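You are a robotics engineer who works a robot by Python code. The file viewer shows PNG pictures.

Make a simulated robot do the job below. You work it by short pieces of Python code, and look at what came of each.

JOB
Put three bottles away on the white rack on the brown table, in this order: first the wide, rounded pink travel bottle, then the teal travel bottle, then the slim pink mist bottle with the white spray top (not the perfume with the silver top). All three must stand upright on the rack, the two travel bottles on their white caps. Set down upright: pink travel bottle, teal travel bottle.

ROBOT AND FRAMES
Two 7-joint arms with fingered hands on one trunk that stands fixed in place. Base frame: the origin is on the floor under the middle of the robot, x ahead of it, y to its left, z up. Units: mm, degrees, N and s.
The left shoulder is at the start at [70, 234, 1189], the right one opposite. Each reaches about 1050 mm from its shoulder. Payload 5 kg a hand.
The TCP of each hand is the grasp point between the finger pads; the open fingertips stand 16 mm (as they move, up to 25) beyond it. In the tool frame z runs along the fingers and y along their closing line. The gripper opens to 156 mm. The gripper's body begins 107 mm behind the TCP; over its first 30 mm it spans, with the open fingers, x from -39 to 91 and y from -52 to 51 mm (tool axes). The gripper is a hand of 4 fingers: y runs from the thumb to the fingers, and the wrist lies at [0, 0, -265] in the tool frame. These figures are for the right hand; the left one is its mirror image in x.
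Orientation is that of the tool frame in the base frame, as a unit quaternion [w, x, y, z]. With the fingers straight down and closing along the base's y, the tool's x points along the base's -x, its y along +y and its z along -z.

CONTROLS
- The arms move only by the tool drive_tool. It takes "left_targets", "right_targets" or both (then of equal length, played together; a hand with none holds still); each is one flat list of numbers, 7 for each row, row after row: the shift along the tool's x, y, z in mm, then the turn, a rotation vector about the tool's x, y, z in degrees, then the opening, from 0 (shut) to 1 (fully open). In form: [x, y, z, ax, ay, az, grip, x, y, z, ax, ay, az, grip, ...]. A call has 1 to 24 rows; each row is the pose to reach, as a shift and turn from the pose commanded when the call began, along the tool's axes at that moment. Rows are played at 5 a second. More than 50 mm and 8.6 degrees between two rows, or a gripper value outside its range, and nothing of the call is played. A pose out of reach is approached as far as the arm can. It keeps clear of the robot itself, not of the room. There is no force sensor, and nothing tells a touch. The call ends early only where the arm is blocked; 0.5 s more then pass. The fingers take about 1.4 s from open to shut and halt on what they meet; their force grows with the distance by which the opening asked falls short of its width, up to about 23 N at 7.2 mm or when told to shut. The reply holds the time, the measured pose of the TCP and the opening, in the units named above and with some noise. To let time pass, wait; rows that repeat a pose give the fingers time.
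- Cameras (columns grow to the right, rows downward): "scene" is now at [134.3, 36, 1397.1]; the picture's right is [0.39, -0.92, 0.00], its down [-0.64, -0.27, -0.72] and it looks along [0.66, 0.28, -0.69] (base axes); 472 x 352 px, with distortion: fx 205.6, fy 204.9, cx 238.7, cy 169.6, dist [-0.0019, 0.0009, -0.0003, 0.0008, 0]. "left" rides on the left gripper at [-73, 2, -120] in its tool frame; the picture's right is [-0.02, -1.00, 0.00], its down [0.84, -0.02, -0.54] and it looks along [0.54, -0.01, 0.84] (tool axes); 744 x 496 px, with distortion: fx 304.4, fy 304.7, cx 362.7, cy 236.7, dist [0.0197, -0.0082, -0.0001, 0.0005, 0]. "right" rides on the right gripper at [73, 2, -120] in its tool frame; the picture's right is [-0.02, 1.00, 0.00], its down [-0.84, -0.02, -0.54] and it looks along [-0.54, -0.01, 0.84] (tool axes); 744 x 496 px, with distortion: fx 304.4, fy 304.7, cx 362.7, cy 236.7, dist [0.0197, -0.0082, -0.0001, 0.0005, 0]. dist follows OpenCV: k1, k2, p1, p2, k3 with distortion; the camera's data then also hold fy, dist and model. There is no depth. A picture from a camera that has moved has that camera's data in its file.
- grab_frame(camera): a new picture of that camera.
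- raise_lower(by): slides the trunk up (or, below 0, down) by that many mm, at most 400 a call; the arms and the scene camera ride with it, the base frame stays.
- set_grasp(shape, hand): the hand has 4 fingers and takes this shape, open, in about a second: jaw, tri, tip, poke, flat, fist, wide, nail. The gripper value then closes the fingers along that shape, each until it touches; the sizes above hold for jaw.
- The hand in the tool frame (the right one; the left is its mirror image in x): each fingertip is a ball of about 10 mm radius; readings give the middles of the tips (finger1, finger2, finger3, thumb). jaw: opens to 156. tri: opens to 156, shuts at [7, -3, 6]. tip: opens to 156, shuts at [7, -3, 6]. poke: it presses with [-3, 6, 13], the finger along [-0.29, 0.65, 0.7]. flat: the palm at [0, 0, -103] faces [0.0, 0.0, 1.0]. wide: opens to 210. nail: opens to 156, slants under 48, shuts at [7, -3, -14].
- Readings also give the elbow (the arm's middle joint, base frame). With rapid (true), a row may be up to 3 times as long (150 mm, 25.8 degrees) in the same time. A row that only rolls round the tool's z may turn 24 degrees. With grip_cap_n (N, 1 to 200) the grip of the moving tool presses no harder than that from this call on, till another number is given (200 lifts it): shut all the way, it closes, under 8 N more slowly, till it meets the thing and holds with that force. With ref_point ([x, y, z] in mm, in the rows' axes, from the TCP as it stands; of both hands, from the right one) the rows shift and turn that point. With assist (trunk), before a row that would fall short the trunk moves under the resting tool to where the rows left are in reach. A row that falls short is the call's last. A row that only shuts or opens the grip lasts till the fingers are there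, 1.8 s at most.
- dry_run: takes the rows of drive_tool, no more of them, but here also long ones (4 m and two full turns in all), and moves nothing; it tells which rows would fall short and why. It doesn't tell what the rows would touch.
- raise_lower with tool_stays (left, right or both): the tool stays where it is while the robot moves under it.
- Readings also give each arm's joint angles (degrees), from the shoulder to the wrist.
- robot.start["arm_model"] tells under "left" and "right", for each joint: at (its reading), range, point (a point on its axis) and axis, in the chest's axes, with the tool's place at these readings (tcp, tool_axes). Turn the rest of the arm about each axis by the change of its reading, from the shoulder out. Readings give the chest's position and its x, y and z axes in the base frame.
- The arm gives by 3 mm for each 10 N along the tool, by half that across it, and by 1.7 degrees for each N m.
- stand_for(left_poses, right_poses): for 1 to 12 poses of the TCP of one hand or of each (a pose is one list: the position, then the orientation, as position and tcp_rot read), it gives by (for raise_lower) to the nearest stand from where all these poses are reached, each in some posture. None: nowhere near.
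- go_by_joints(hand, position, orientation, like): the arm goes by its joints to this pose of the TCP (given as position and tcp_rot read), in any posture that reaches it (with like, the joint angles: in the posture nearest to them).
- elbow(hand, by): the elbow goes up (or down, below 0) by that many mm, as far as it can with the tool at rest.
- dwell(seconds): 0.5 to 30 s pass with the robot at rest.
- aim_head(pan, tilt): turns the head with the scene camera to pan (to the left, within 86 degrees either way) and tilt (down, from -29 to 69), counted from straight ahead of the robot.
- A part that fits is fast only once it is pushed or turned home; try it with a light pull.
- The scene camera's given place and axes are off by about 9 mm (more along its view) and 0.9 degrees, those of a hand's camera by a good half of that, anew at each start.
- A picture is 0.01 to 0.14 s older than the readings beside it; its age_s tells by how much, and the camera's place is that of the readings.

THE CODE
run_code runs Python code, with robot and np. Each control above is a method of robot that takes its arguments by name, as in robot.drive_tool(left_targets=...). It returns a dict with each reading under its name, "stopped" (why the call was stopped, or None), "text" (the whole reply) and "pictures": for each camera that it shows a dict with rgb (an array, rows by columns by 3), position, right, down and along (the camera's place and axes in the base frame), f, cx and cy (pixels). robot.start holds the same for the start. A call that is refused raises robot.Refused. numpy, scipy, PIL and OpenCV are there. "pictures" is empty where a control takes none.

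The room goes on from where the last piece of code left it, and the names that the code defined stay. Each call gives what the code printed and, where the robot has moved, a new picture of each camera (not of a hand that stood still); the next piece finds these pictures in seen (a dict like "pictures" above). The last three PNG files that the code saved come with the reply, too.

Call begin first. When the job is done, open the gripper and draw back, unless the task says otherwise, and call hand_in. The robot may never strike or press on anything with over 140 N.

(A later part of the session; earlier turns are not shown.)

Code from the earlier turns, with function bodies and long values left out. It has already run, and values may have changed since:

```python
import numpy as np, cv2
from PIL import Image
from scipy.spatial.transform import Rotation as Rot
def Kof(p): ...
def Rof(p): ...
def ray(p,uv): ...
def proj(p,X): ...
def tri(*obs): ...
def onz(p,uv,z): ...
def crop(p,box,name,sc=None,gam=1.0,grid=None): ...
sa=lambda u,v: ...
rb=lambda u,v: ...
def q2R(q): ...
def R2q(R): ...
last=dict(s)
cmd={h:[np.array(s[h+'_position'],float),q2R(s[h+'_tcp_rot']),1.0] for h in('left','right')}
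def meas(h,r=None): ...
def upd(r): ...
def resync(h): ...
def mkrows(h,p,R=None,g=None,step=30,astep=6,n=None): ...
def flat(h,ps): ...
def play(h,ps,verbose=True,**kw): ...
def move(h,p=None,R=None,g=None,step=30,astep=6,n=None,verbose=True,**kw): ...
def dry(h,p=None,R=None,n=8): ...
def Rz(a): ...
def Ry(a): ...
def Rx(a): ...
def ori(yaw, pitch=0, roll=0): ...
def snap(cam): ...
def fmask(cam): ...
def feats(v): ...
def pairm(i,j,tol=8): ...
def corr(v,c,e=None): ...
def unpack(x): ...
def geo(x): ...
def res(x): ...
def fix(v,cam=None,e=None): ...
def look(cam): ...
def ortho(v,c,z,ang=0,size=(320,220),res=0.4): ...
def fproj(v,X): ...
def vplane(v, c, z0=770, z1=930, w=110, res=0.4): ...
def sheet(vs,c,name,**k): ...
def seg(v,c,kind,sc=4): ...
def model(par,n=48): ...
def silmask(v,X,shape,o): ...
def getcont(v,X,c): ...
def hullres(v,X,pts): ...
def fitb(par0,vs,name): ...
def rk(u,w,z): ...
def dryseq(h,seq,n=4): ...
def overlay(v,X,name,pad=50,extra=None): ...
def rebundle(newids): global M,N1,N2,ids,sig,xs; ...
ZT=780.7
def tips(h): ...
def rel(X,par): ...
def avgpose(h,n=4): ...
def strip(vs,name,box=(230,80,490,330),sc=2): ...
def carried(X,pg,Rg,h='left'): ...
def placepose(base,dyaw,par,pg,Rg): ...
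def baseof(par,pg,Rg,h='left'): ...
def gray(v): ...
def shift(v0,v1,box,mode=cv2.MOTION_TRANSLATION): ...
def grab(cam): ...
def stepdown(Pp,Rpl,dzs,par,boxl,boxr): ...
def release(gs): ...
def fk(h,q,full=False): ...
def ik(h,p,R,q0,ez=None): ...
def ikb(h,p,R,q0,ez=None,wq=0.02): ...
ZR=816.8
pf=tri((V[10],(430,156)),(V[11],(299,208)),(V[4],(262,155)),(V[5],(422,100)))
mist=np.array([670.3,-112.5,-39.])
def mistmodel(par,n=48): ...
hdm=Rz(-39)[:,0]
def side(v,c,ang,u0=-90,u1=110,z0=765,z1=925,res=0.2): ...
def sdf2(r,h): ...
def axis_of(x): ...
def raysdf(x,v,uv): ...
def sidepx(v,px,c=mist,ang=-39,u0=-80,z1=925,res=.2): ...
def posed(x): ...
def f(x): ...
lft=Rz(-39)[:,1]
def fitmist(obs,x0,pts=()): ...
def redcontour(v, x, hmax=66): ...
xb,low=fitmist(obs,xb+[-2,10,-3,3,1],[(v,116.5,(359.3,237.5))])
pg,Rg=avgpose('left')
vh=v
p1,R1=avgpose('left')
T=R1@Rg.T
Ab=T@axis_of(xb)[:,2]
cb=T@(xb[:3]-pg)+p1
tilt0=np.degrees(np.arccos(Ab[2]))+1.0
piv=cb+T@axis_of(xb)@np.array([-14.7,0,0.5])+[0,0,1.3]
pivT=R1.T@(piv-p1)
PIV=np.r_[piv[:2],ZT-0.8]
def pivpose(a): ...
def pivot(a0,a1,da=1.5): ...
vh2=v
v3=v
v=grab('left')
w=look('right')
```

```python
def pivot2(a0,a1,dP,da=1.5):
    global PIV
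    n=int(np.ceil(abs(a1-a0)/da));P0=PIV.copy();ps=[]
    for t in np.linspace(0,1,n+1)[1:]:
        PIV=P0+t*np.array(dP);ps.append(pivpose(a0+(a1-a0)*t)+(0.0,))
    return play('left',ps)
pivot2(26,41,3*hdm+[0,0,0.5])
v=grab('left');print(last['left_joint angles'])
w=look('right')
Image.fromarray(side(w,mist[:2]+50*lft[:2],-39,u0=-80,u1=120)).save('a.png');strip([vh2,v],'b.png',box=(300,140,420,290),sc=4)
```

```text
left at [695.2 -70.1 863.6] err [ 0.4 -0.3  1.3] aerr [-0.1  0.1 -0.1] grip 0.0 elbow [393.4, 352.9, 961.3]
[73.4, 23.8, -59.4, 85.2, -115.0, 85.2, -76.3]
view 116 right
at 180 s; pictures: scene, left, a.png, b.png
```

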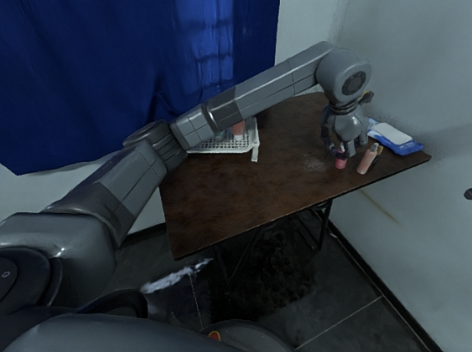

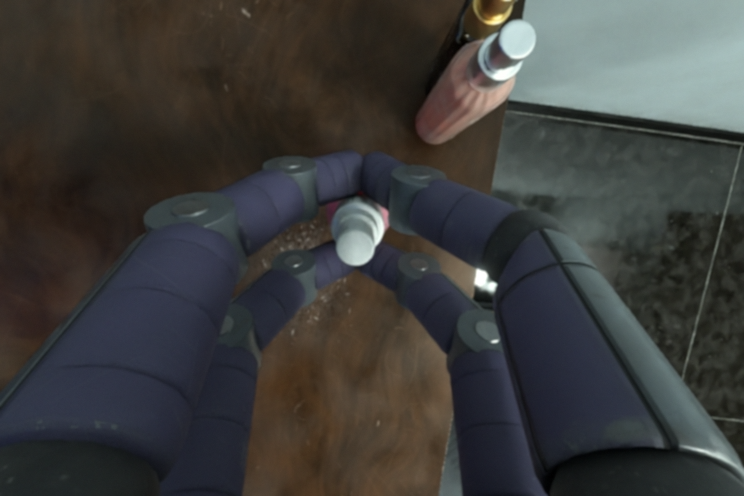

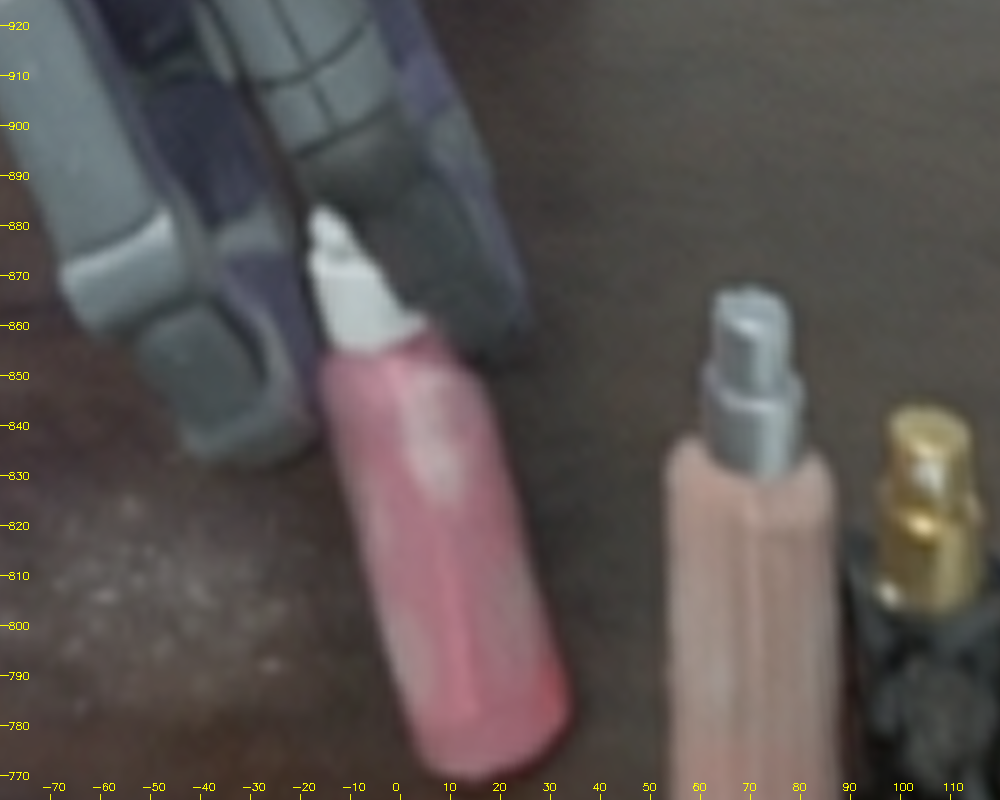

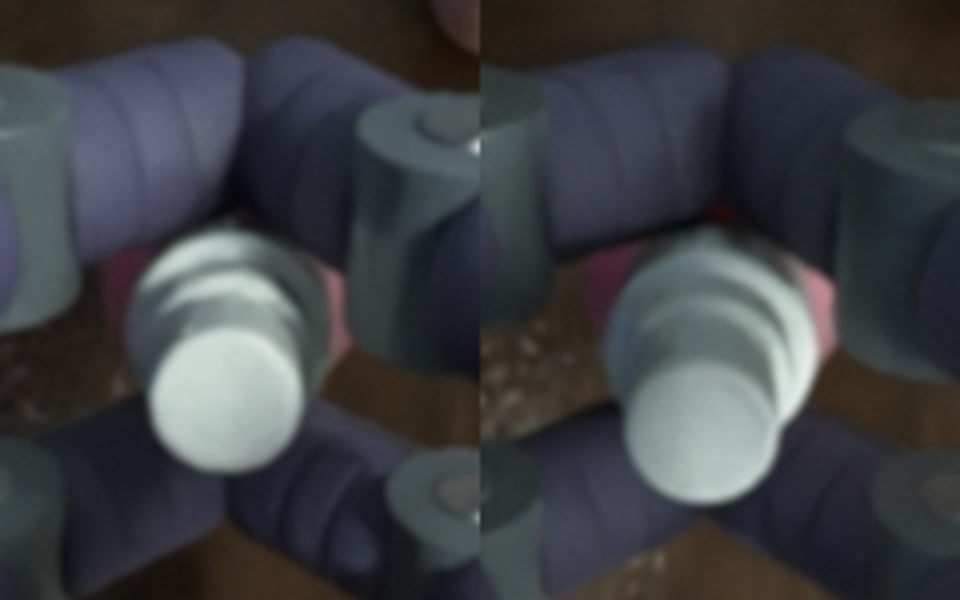

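```python
c2=mist[:2]+50*lft[:2]
obs=[(w,sidepx(w,p,c2)) for p in[(320,385),(365,555),(410,725),(470,779),(540,755),(570,700),(528,550),(488,395),(308,250)]]+[(v,(325.5,210)),(v,(389,218)),(v,(331.5,226))]
xc,low=fitmist(obs,np.r_[c2+18*hdm[:2],785,14,-2],[(v,116.5,(355,247.5))])
pv=xc[:3]+axis_of(xc)@np.array([-14.7,0,0.5]);print(pv,PIV)
# rotate the present hand pose so that the bottle comes upright about its bearing edge
pn,Rn=cmd['left'][0].copy(),cmd['left'][1].copy()
Q=Rot.from_matrix(axis_of(np.r_[0,0,0,0,0])@axis_of(xc).T).as_rotvec()
print(np.degrees(Q))
ps=[]
for t in np.linspace(0,1,11)[1:]:
    Qt=Rot.from_rotvec(Q*t).as_matrix();ps.append((pv+Qt@(pn-pv)+[0,0,1.0*t],Qt@Rn,0.0))
play('left',ps)
v=look('left');w=look('right');print(last['left_joint angles'])
Image.fromarray(side(w,c2,-39,u0=-80,u1=120)).save('a.png');strip([vh2,v],'b.png',box=(300,140,420,290),sc=4)
```

```text
pose [713.8 -88.2 782.9  15.5  -1.2] res [ 0.1 -0.1  0.2  0.2  0.2  0.2 -0.2  0.3  0.9  0.3 -0.4 -0.8  0.   0.2]
lowest [704.5 -78.3 779.2] [ 5.1 48.1 -1.5]
tips in bottle frame [[ 19.2   6.   82.9]
 [-23.3   9.2  75.3]
 [-23.4  -5.4  74.8]
 [ 19.5  -5.6  82.9]]
[702.7 -79.2 779.5] [700.6 -74.5 778.4]
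[10.7 11.3  0.2]
left at [710.2 -85.7 865.1] err [-1.1 -0.4  1.6] aerr [-0.1  0.   0.1] grip 0.0 elbow [420.7, 267.4, 1004.8]
view 117 left
view 118 right
[81.6, 10.2, -62.9, 62.8, -112.6, 97.1, -82.3]
at 182 s; pictures: scene, left, a.png, b.png
```

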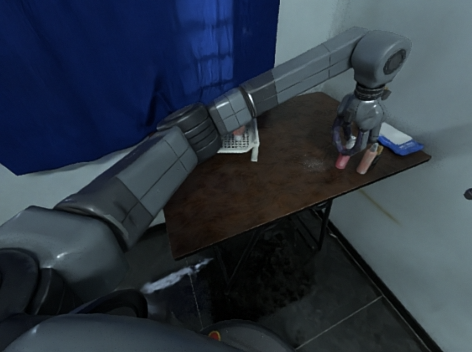

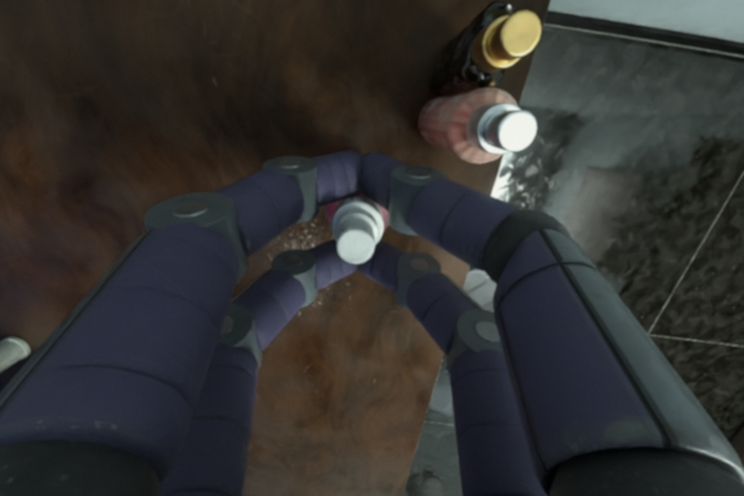

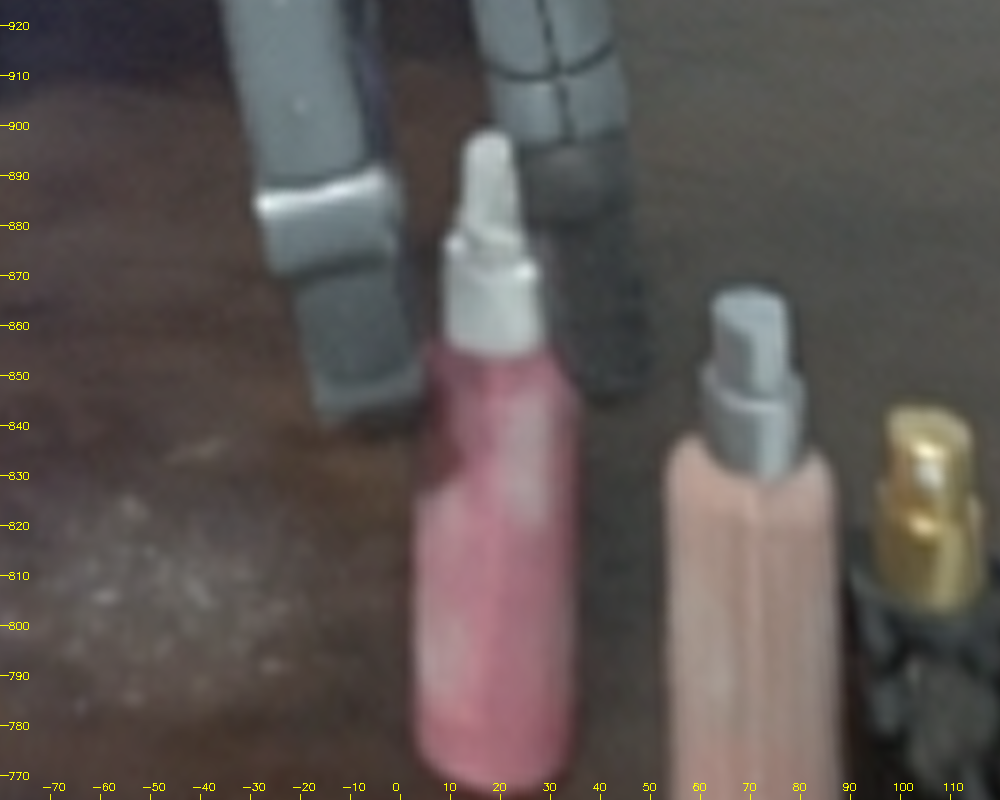

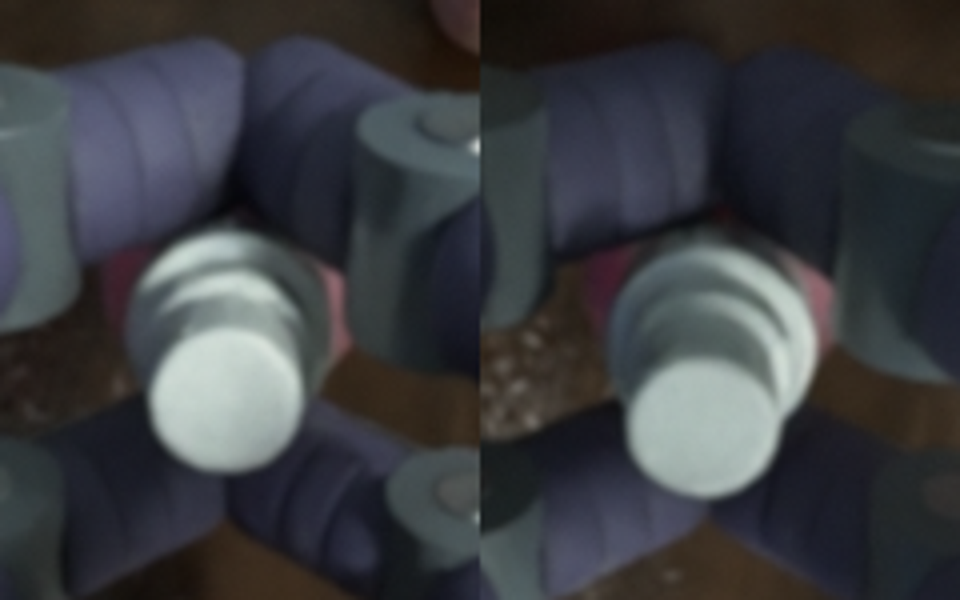

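```python
release([0.025,0.05,0.075,0.1,0.125,0.15])
v=look('left');w=look('right');print(last['left_fingertips'])
Image.fromarray(side(w,c2,-39,u0=-80,u1=120)).save('a.png');strip([v],'b.png',box=(260,90,560,320),sc=4)
```

```text
left at [711.1 -85.5 865.4] err [-0.2 -0.2  1.9] aerr [-0.2 -0.1  0.1] grip 23.0 elbow [419.3, 266.7, 1005.2]
view 119 left
view 120 right
[[-22.0, 20.4, 5.6], [22.1, 20.3, 5.7], [22.1, -20.2, 5.7], [-21.5, -20.6, 5.7]]
at 184 s; pictures: scene, left, a.png, b.png
```

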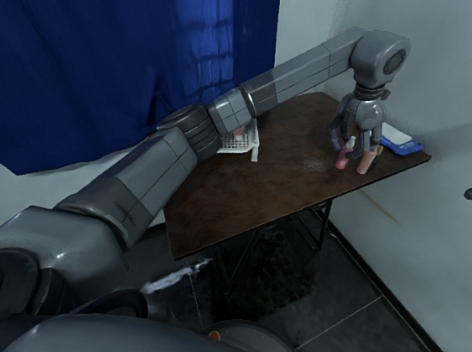

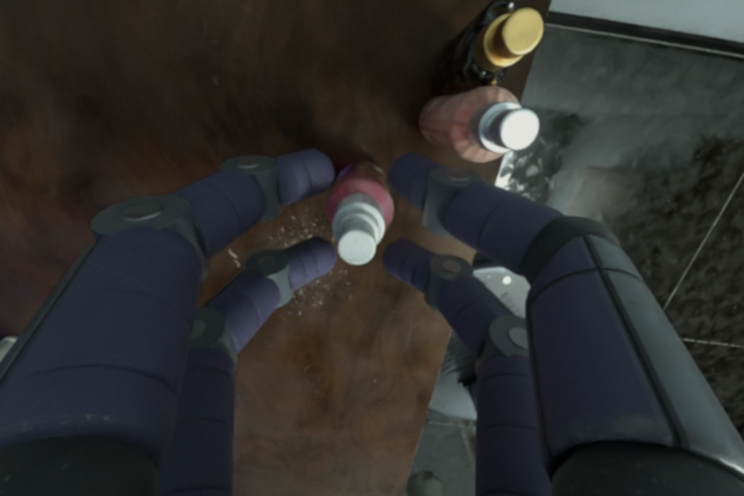

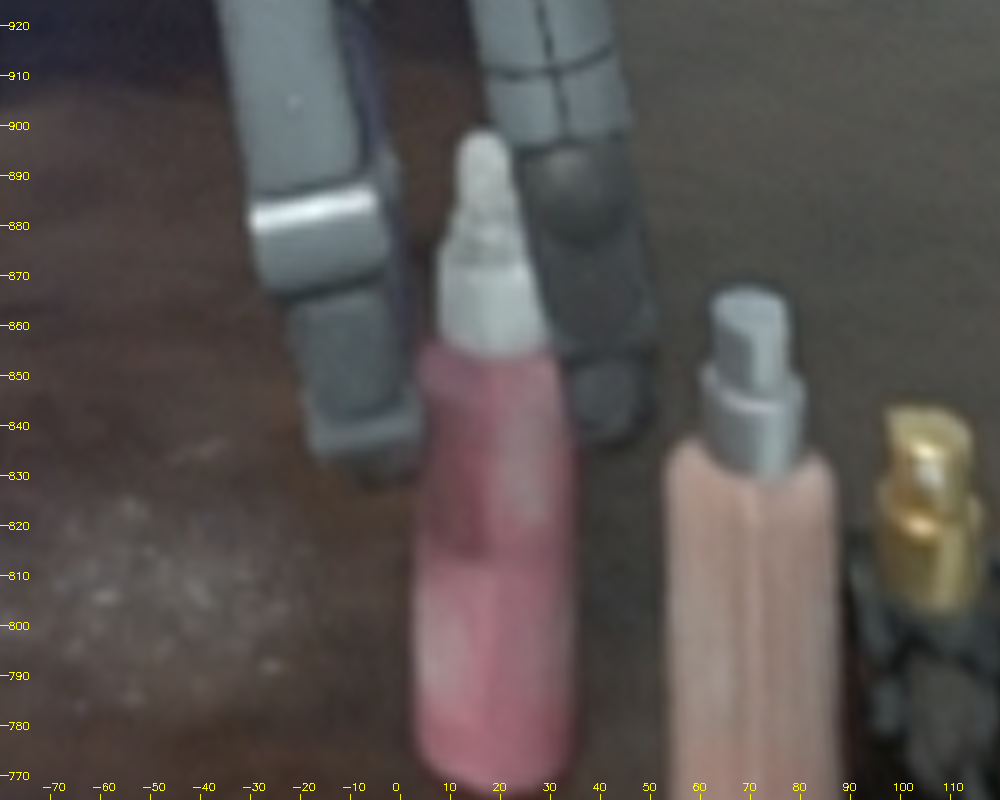

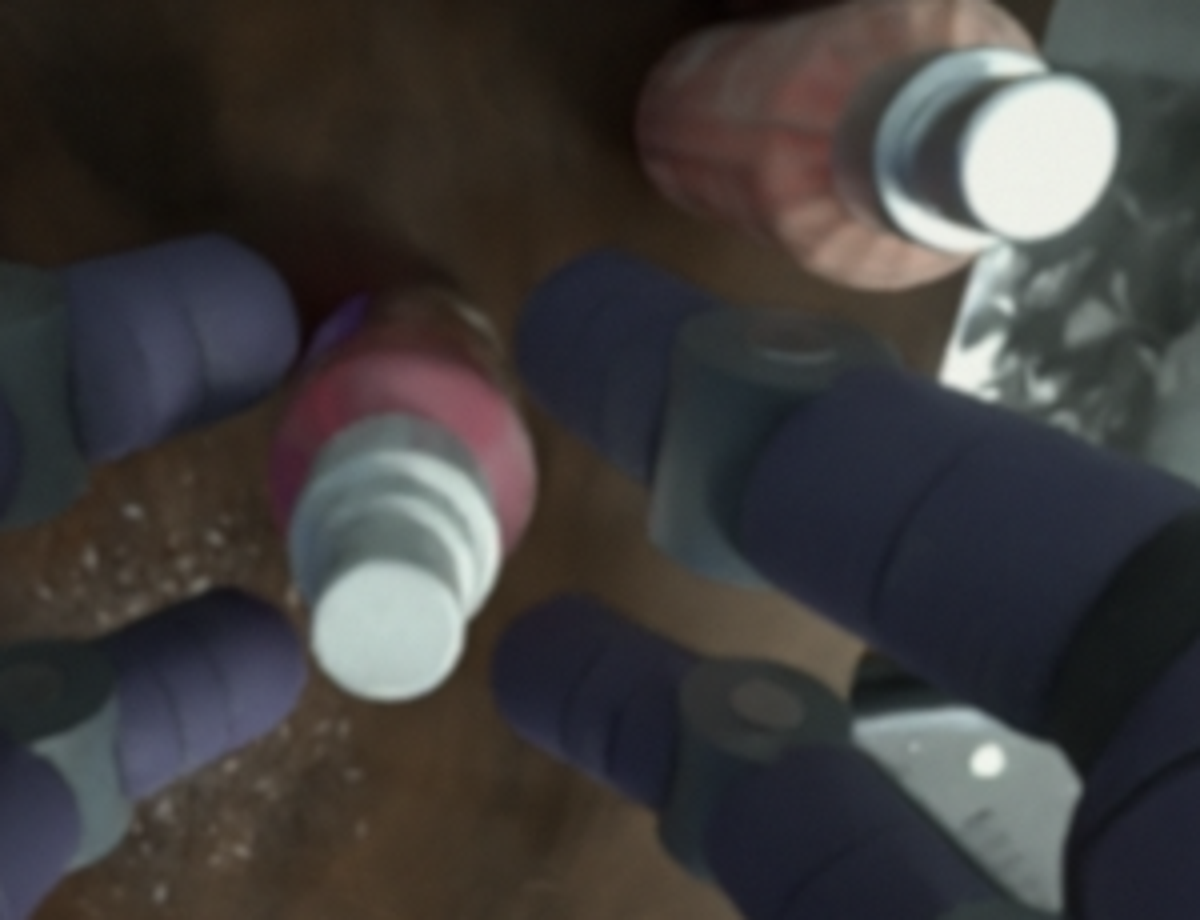

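```python
p0=cmd['left'][0].copy()
print(dry('left',p0+[0,0,60]))
move('left',p0+[0,0,60],step=8);va=look('left')
r=upd(robot.raise_lower(by=140,tool_stays='right'));print(r['stopped'],r['left_position'],r['right_position'],r['chest position'],r['left_joint angles'],r['left_elbow'])
resync('left');resync('right')
v=look('left');w=look('right')
crop(v,(280,20,560,300),'a.png',sc=4,grid=20);crop(w,(280,170,420,290),'b.png',sc=8,grid=10,gam=.7);crop(va,(280,20,560,300),'c.png',sc=4,grid=20)
```

```text
every row is in reach
left fingertips at the last pose, as now bent (base frame): [[742.0, -83.0, 924.0], [709.0, -56.0, 915.0], [682.0, -89.0, 914.0], [716.0, -116.0, 923.0]]
left at [711.5 -86.4 925.5] err [ 0.2 -1.1  2. ] aerr [-0.2 -0.1  0.1] grip 22.8 elbow [423.1, 255.7, 1035.0]
view 121 left
None [712.9, -86.1, 1063.4] [499.1, -300.7, 997.3] [-0.9, -0.4, 1177.4] [86.8, 8.4, -60.8, 59.5, -111.0, 101.3, -83.2] [422.9, 256.7, 1176.5]
view 122 left
view 123 right
at 189 s; pictures: scene, left, a.png, b.png, c.png
```

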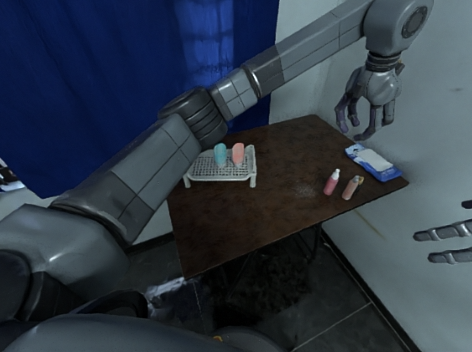

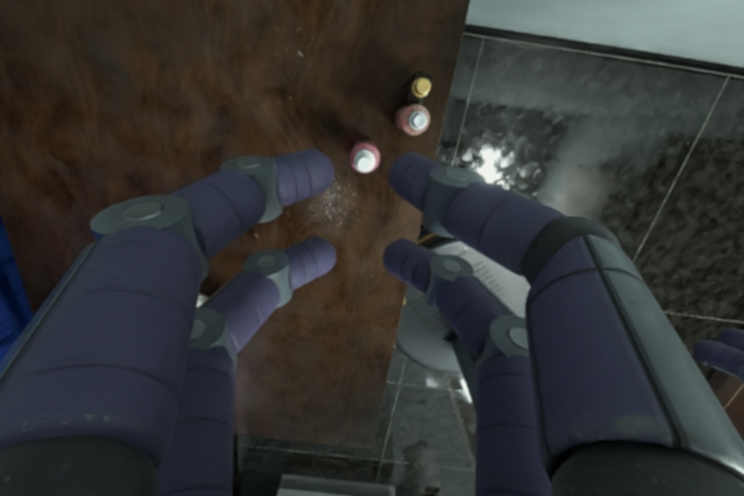

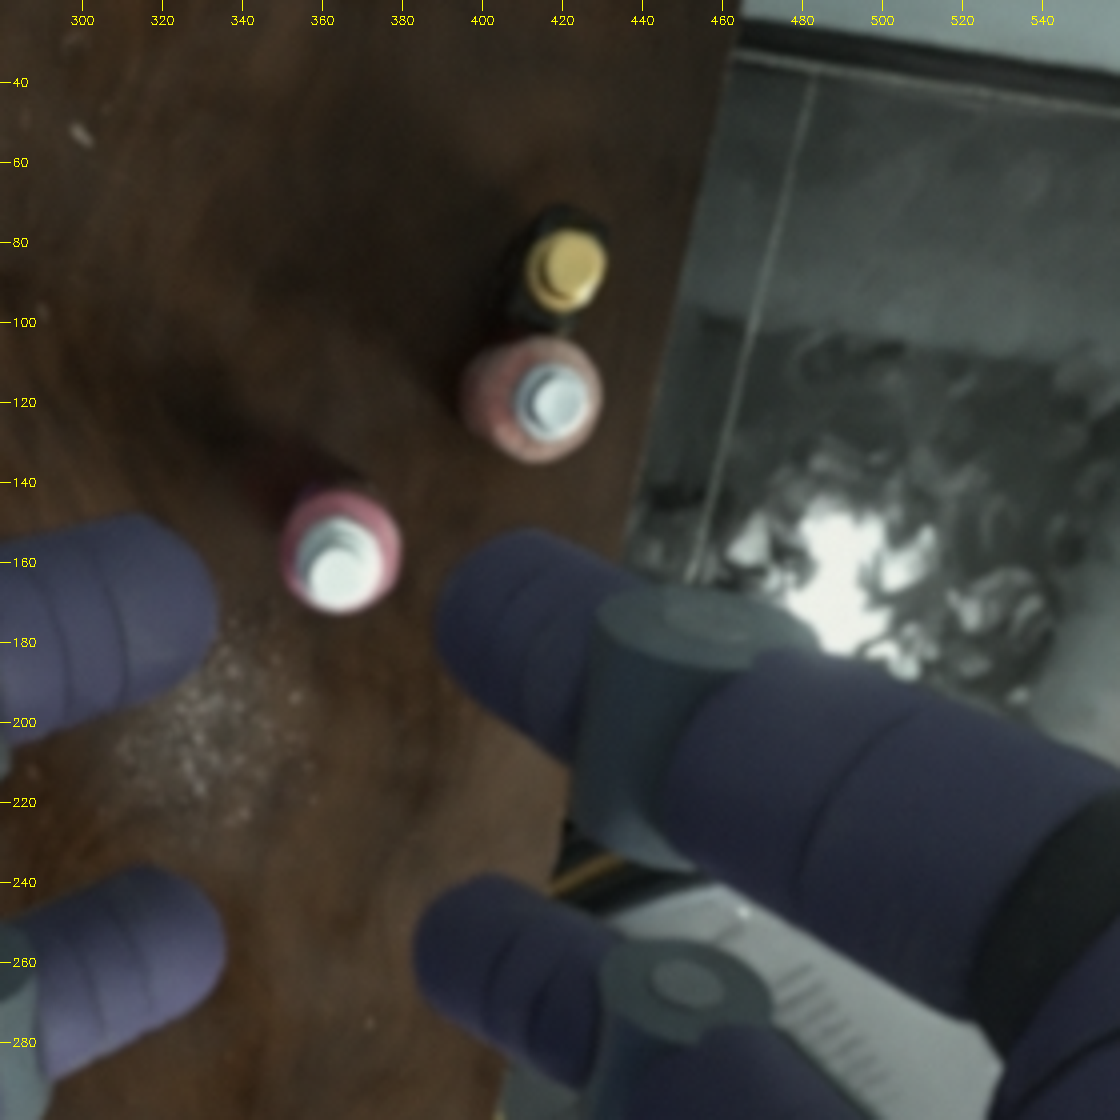

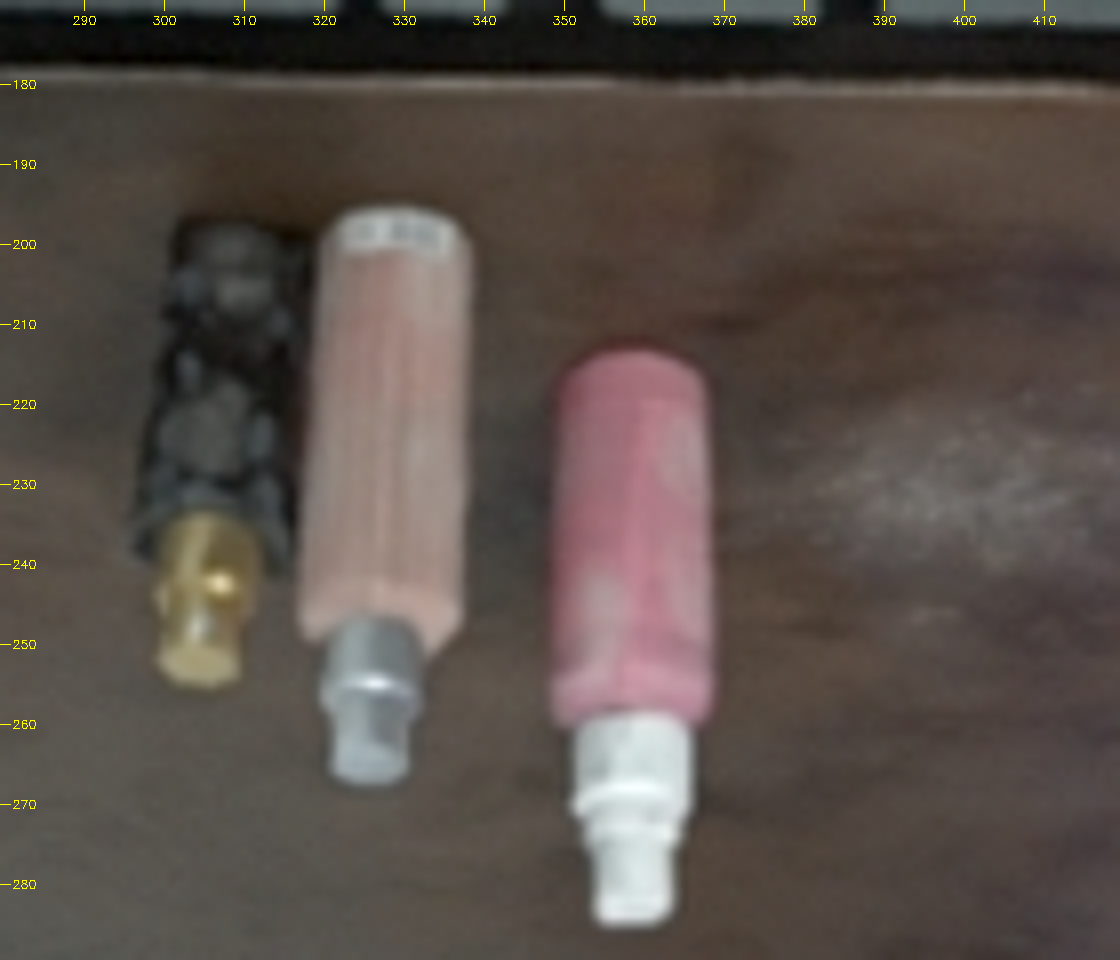

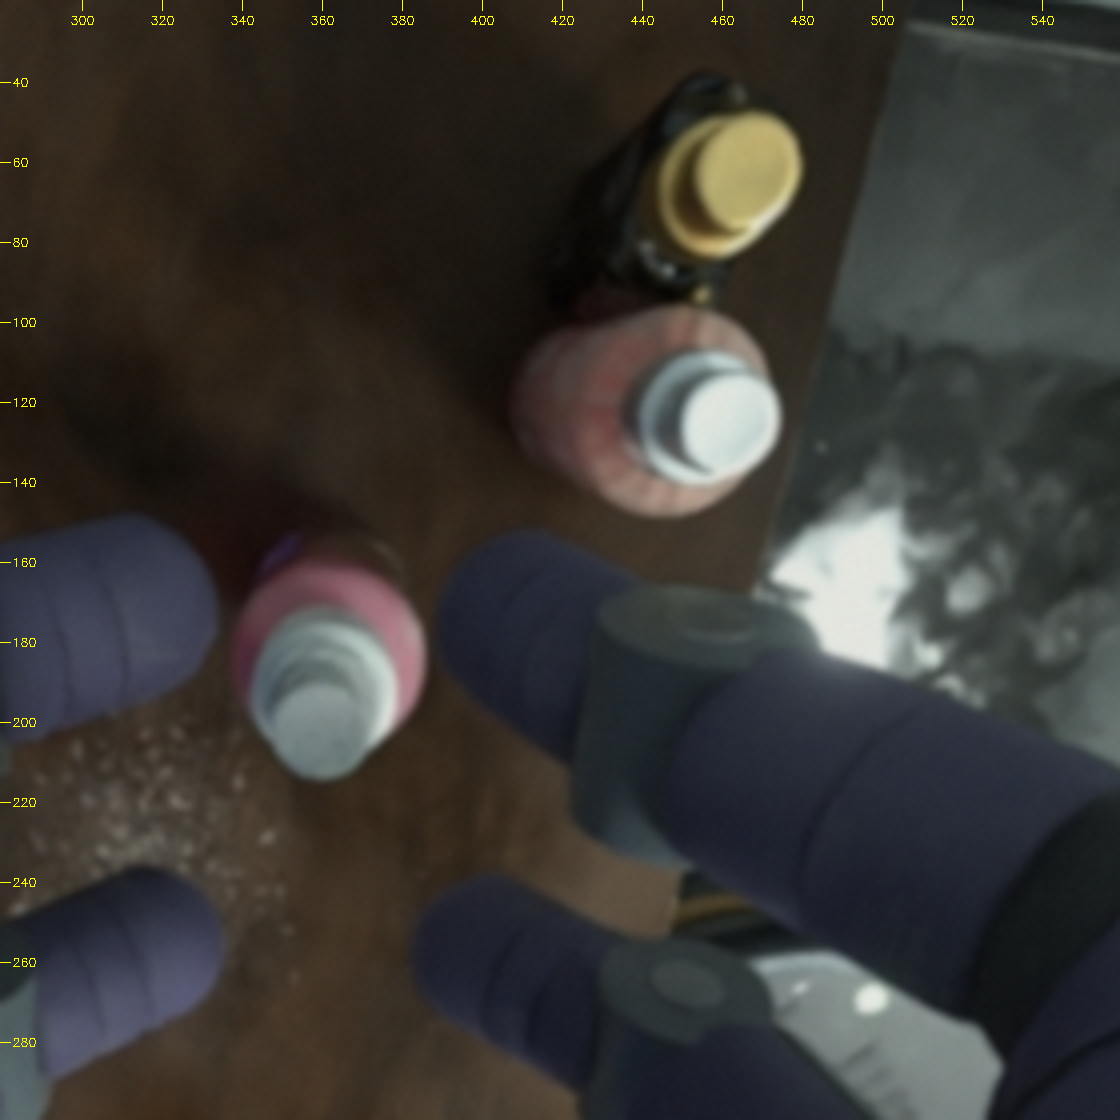

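```python
m2=tri((v,(364,164.3)),(va,(359.5,201.8)),(w,(358.5,283.3)));print('mist',m2)
pf2=tri((v,(419.3,120.2)),(va,(462.3,125)),(w,(325.7,264.6)));print('perfume',pf2,pf2[0]-pf[0])
g2=tri((v,(423,85.5)),(va,(466.5,62)),(w,(304.3,252.4)));print('gold',g2,g2[0]-[733.3,-169.8,872.8])
mist0=mist.copy();mist=np.r_[m2[0][:2],-72.]
Rm=ori(-72,0);G=np.r_[mist[:2],ZT+60+6]
Pm,Rmp=placepose(rk(-72,0,ZR),-67.5+72,mist,G,Rm)
up=lambda xy,z:np.r_[xy[:2],z]
print(dryseq('left',[(G+[0,0,100],Rm),(G,Rm),(G+[0,0,95],Rm),([600,60,942],Rm),([530,250,942],Rmp),(up(rk(-72,-100,0),942),Rmp),(up(Pm,942),Rmp),(Pm,Rmp)],n=3))
print(rel(pf2[0],mist))
```

```text
mist (array([713.8, -88. , 898.7]), [1.0, 0.4, 1.0])
perfume (array([ 713.3, -152. ,  891.5]), [0.5, 0.6, 1.1]) [ 11.4 -13.8   0.4]
gold (array([ 734.8, -173.5,  872.7]), [0.5, 0.8, 1.3]) [ 1.5 -3.7 -0.1]
every row is in reach
left fingertips at the last pose, as now bent (base frame): [[662.0, 390.0, 878.0], [645.0, 430.0, 878.0], [606.0, 414.0, 878.0], [623.0, 374.0, 878.0]]
[ 60.7 -20.2 110.8]
at 189 s; pictures: scene
```

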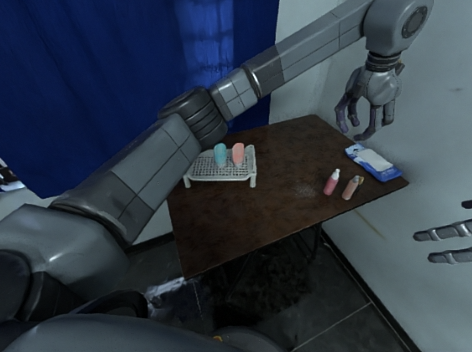

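```python
move('left',G+[0,0,110],Rm,g=0.22,step=20)
move('left',G+[0,0,62],Rm,step=12)
v=look('left');print(rel(tips('left'),mist),last['left_joint angles'])
a=overlay(v,mistmodel(mist),'a.png',pad=80,extra=tips('left'))
```

```text
left at [712.1 -88.6 958.7] err [-1.7 -0.6  2. ] aerr [ 0. -0. -0.] grip 34.1 elbow [426.0, 212.5, 1153.8]
left at [713.3 -88.7 910.5] err [-0.5 -0.7  1.8] aerr [-0.1 -0.1  0.1] grip 34.1 elbow [421.1, 215.9, 1134.4]
view 124 left
[[ 22.6  25.7 123.9]
 [-21.6  25.2 124.4]
 [-22.  -27.9 124.2]
 [ 22.6 -27.6 122.3]] [80.8, 2.4, -70.1, 46.5, -110.3, 97.3, -120.7]
at 192 s; pictures: scene, left, a.png
```

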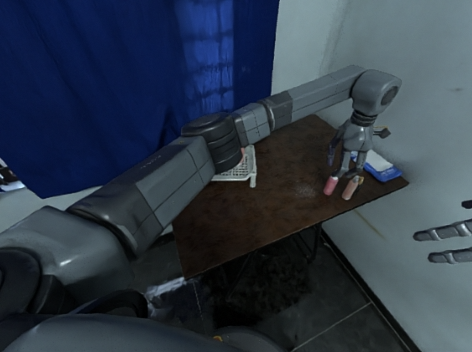

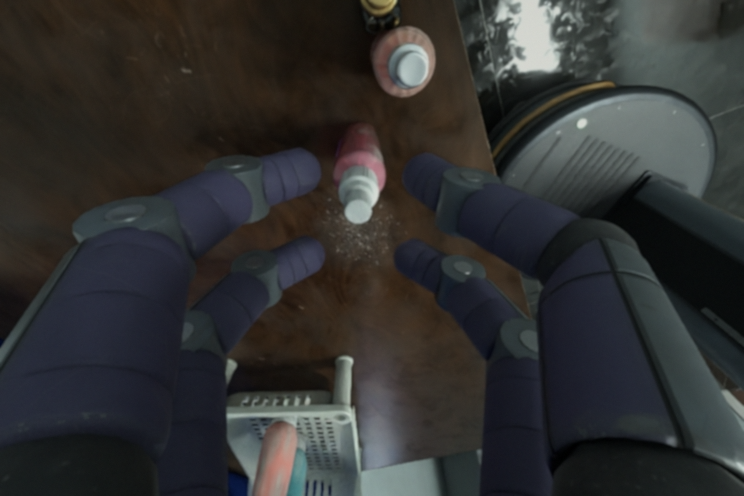

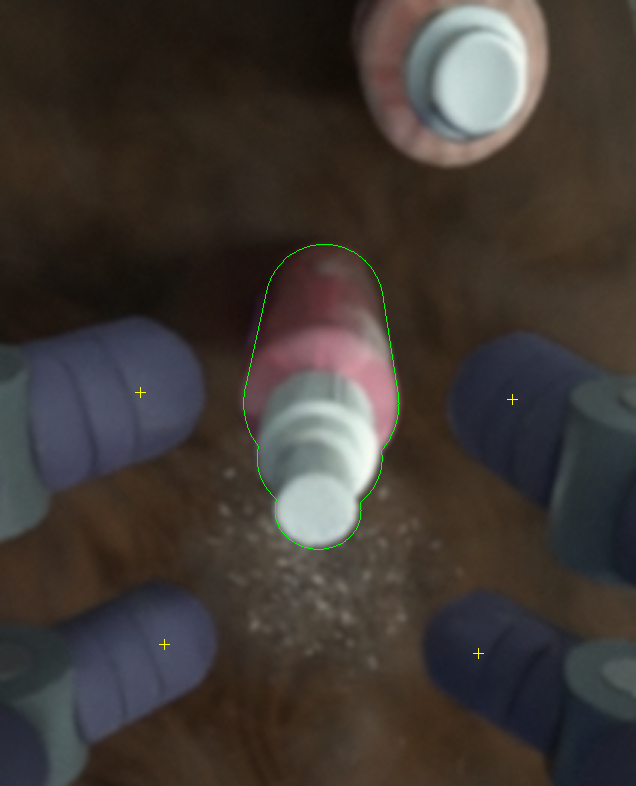

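```python
G=G+np.array([0.5,0.5,-2.5])
move('left',G,Rm,step=8)
move('left',g=0.15,n=2)
va=look('left');w=look('right');print(rel(tips('left'),mist))
overlay(va,mistmodel(mist),'a.png',pad=70,extra=tips('left'));overlay(w,mistmodel(mist),'b.png',pad=50,extra=tips('left'));
```

```text
left at [714.3 -87.6 846.5] err [ 0.  -0.1  2.3] aerr [-0.1 -0.1  0.1] grip 34.1 elbow [413.5, 216.7, 1108.4]
left at [714.2 -87.7 846.5] err [-0.1 -0.2  2.3] aerr [-0.1 -0.1  0.1] grip 22.0 elbow [418.6, 214.5, 1104.6]
view 125 left
view 126 right
[[ 21.6  21.5  59.1]
 [-22.5  20.8  59.5]
 [-22.  -20.8  58.2]
 [ 22.2 -20.7  58.8]]
at 196 s; pictures: scene, left, a.png, b.png
```

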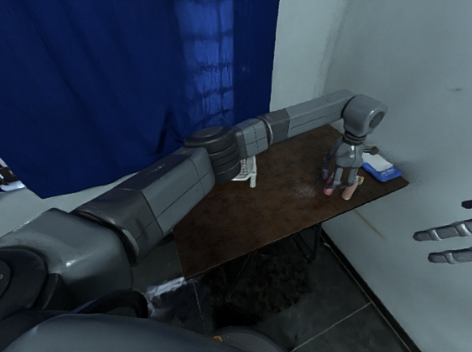

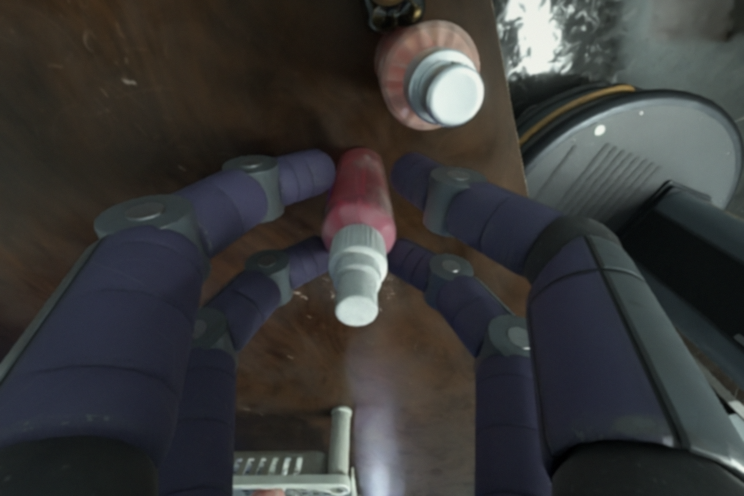

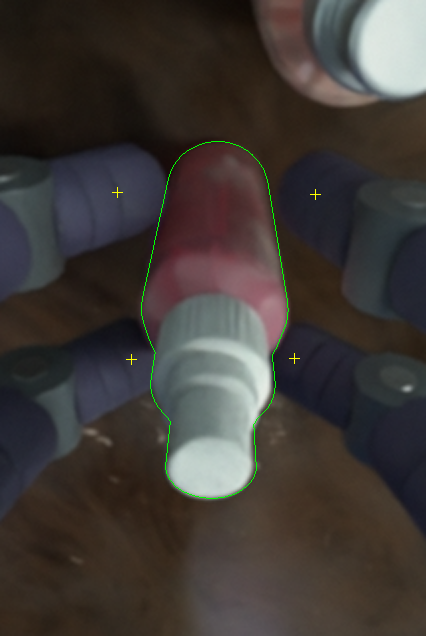

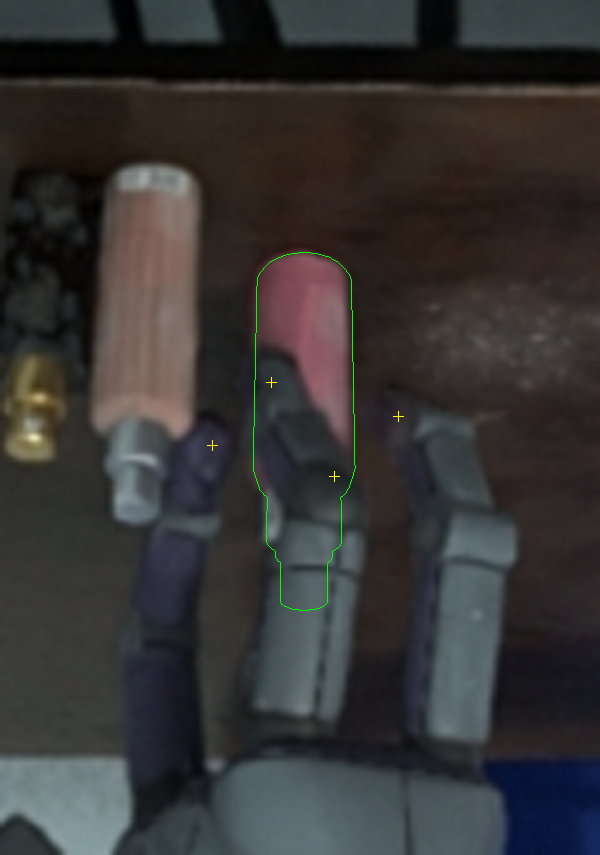

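```python
r=move('left',g=0.0,n=1,grip_cap_n=7);print(r['left_fingertips'])
r=move('left',g=0.0,n=3,grip_cap_n=12);print(r['left_fingertips'])
pg,Rg=avgpose('left');v0=grab('left');w0=grab('right')
print('closing shift',shift(va,v0,(332,270,382,332)))
move('left',G+[0,0,6],step=2);v1=grab('left');w1=grab('right')
print(avgpose('left')[0]-pg,shift(v0,v1,(332,270,382,332)),shift(w0,w1,(344,207,374,230)),last['left_fingertips'])
upd(robot.dwell(seconds=4));v2=grab('left');w2=grab('right')
print(shift(v0,v2,(332,270,382,332)),shift(w0,w2,(344,207,374,230)),last['left_fingertips'])
strip([va,v0,v2],'a.png',box=(290,130,430,340),sc=3);strip([w0,w2],'b.png',box=(310,185,410,290),sc=7)
```

```text
left at [714.4 -87.7 846. ] err [ 0.1 -0.2  1.8] aerr [-0.1 -0.1  0.1] grip 0.0 elbow [418.6, 214.5, 1104.6]
[[-22.8, 8.9, 5.9], [22.4, 9.0, 6.3], [21.7, -8.0, 5.8], [-21.9, -7.5, 5.7]]
left at [714.3 -87.7 846.2] err [ 0.  -0.2  2. ] aerr [-0.1 -0.1  0.1] grip 0.0 elbow [418.6, 214.5, 1104.6]
[[-22.4, 7.6, 4.9], [22.8, 7.4, 6.3], [23.2, -7.3, 4.5], [-22.8, -4.3, 6.2]]
closing shift [4.  2.9]
left at [714.1 -88.6 851.3] err [-0.2 -1.1  1.1] aerr [-0.1 -0.1  0.1] grip 0.0 elbow [415.7, 217.8, 1104.3]
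[-0.2 -0.9  5.1] [-0.3  0.1] [0.2 3. ] [[-22.4, 7.6, 4.9], [22.8, 7.4, 6.3], [21.6, -7.3, 6.5], [-22.8, -4.3, 6.2]]
[-0.2  0.1] [0.3 2.9] [[-22.4, 7.6, 4.9], [22.8, 7.4, 6.3], [21.6, -7.3, 6.5], [-22.8, -4.3, 6.2]]
at 203 s; pictures: scene, left, a.png, b.png
```

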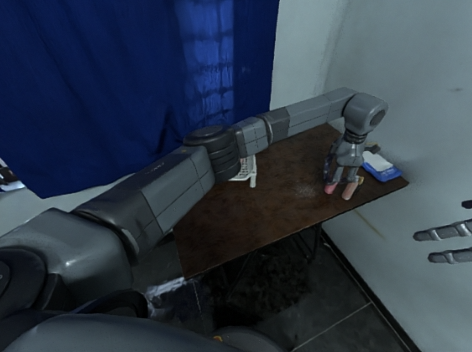

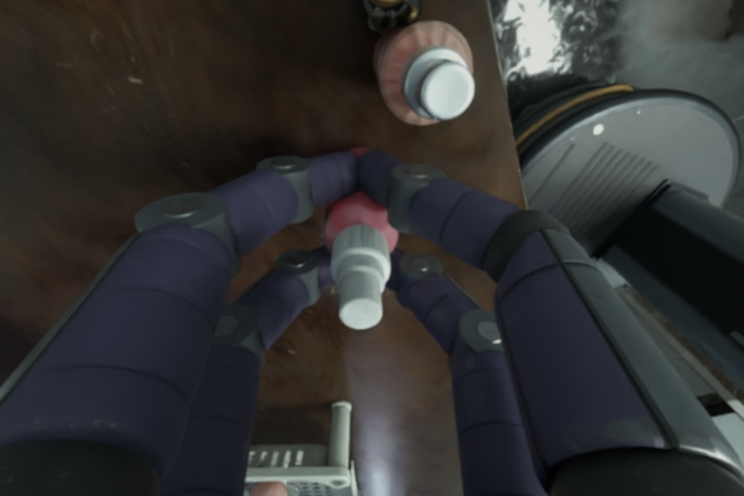

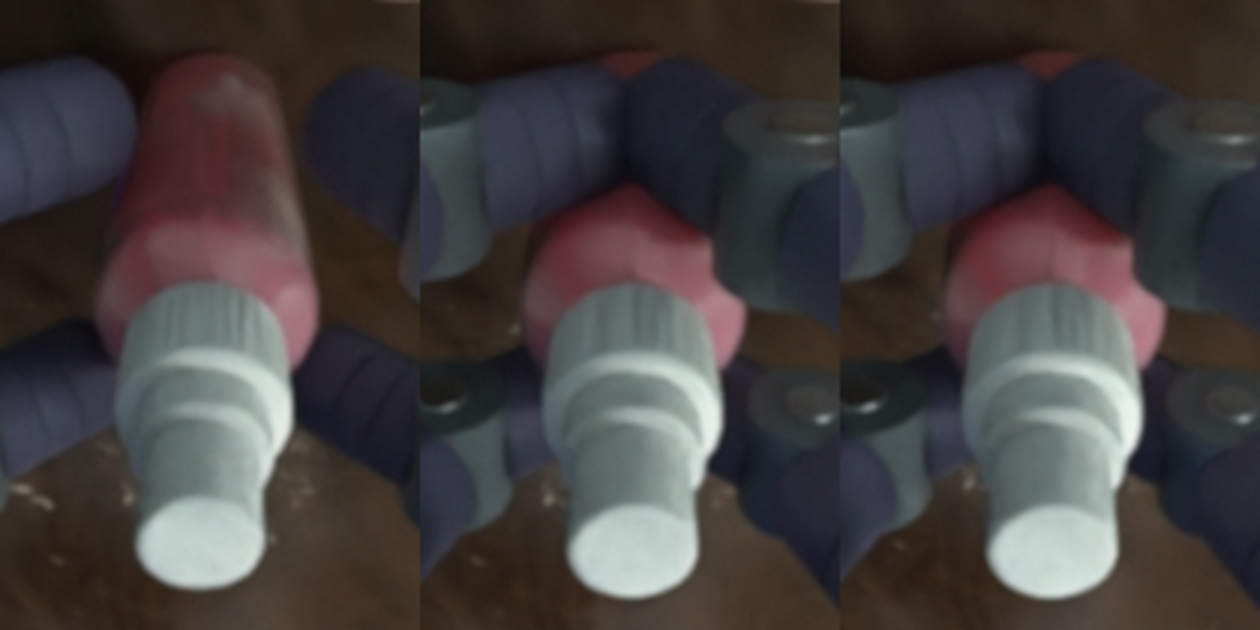

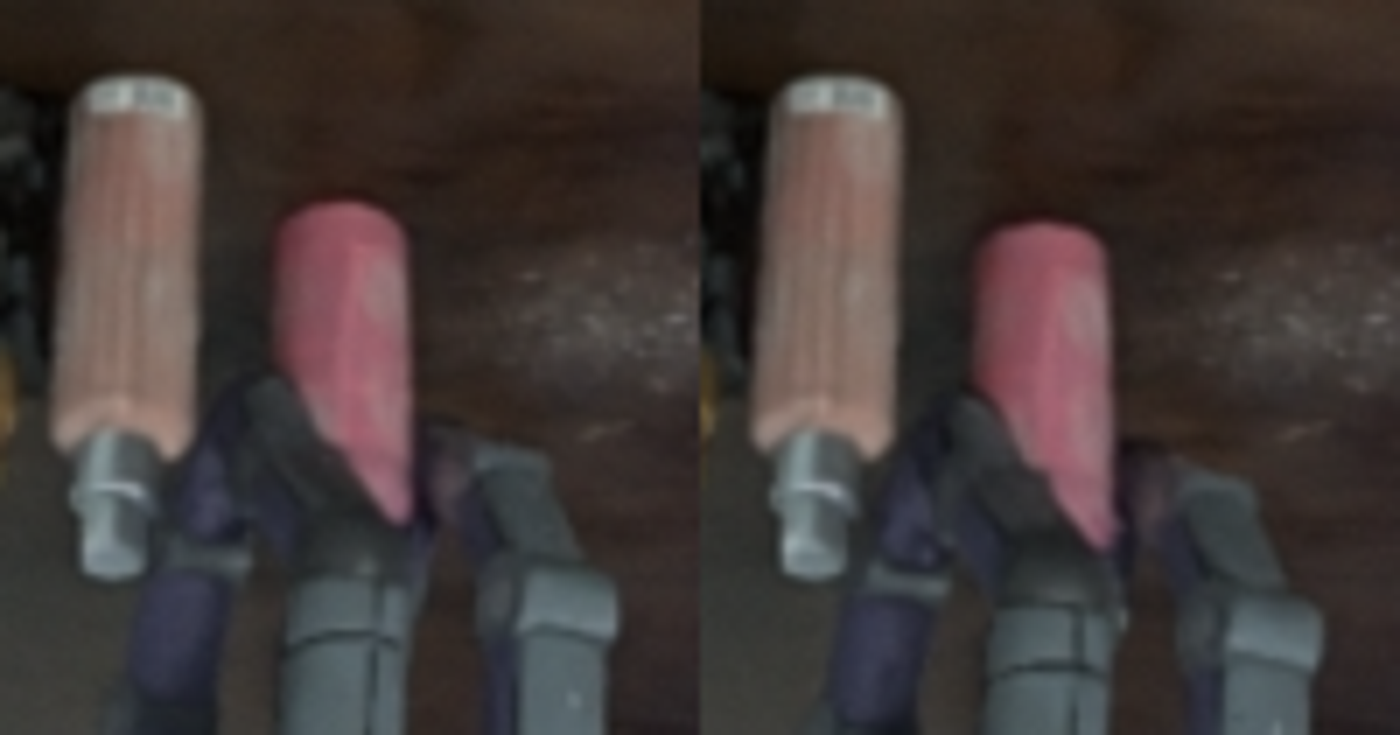

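```python
def slip():
    v=grab('left');sh=shift(v0,v,(336,272,384,334));print('slip',sh,last['left_fingertips']);return np.linalg.norm(sh)
zt=G[2]+10
move('left',[690,-40,zt],step=10);ok=slip()<1.5
if ok:
    p=cmd['left'][0].copy()
    play('left',[(p+[0,0,d],Rm,0.0) for d in(14,0,14,0,14,0,0)]);ok=slip()<1.5
if ok: move('left',[600,60,zt],step=14);ok=slip()<1.5
if ok: move('left',[505,220,zt],Rmp,step=14);ok=slip()<1.5
print(ok,last['left_joint angles'])
Pm,Rmp=placepose(rk(-72,0,ZR),-67.5+72,mist,pg,Rg);print(Pm,rk(-72,-135,0))
```

```text
left at [688.3 -38.3 855.9] err [-1.7  1.7  1.7] aerr [-0.2 -0.3  0.1] grip 0.0 elbow [411.3, 280.6, 1091.9]
slip [-0.3  0.3] [[-22.4, 7.6, 4.9], [22.8, 7.4, 6.3], [21.6, -7.3, 6.5], [-22.8, -4.3, 6.2]]
left at [686.9 -39.8 854. ] err [-3.1  0.2 -0.2] aerr [-0.2 -0.   0.1] grip 0.0 elbow [410.3, 281.3, 1092.5]
slip [-0.2  0.1] [[-22.4, 7.6, 4.9], [22.8, 7.4, 6.3], [21.6, -7.3, 6.5], [-22.8, -4.3, 6.2]]
left at [597.6  59.6 854.7] err [-2.4 -0.4  0.5] aerr [-0.3 -0.4  0.1] grip 0.0 elbow [356.8, 407.3, 1073.4]
slip [-0.6  0.2] [[-22.4, 7.6, 4.9], [22.8, 7.4, 6.3], [22.3, -6.2, 4.1], [-22.8, -4.3, 6.2]]
left at [501.7 220.3 854.8] err [-3.3  0.3  0.6] aerr [ 0.1 -0.1 -0.2] grip 0.0 elbow [227.0, 542.0, 1105.9]
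slip [-0.4 -0.1] [[-21.8, 7.1, 5.5], [22.8, 7.4, 6.3], [22.3, -6.2, 4.1], [-22.8, -4.3, 6.2]]
True [60.6, 65.7, -64.9, 113.2, -101.6, 92.7, -113.0]
[635.4 402.3 882.3] [510.2 350.2   0. ]
at 212 s; pictures: scene, left
```

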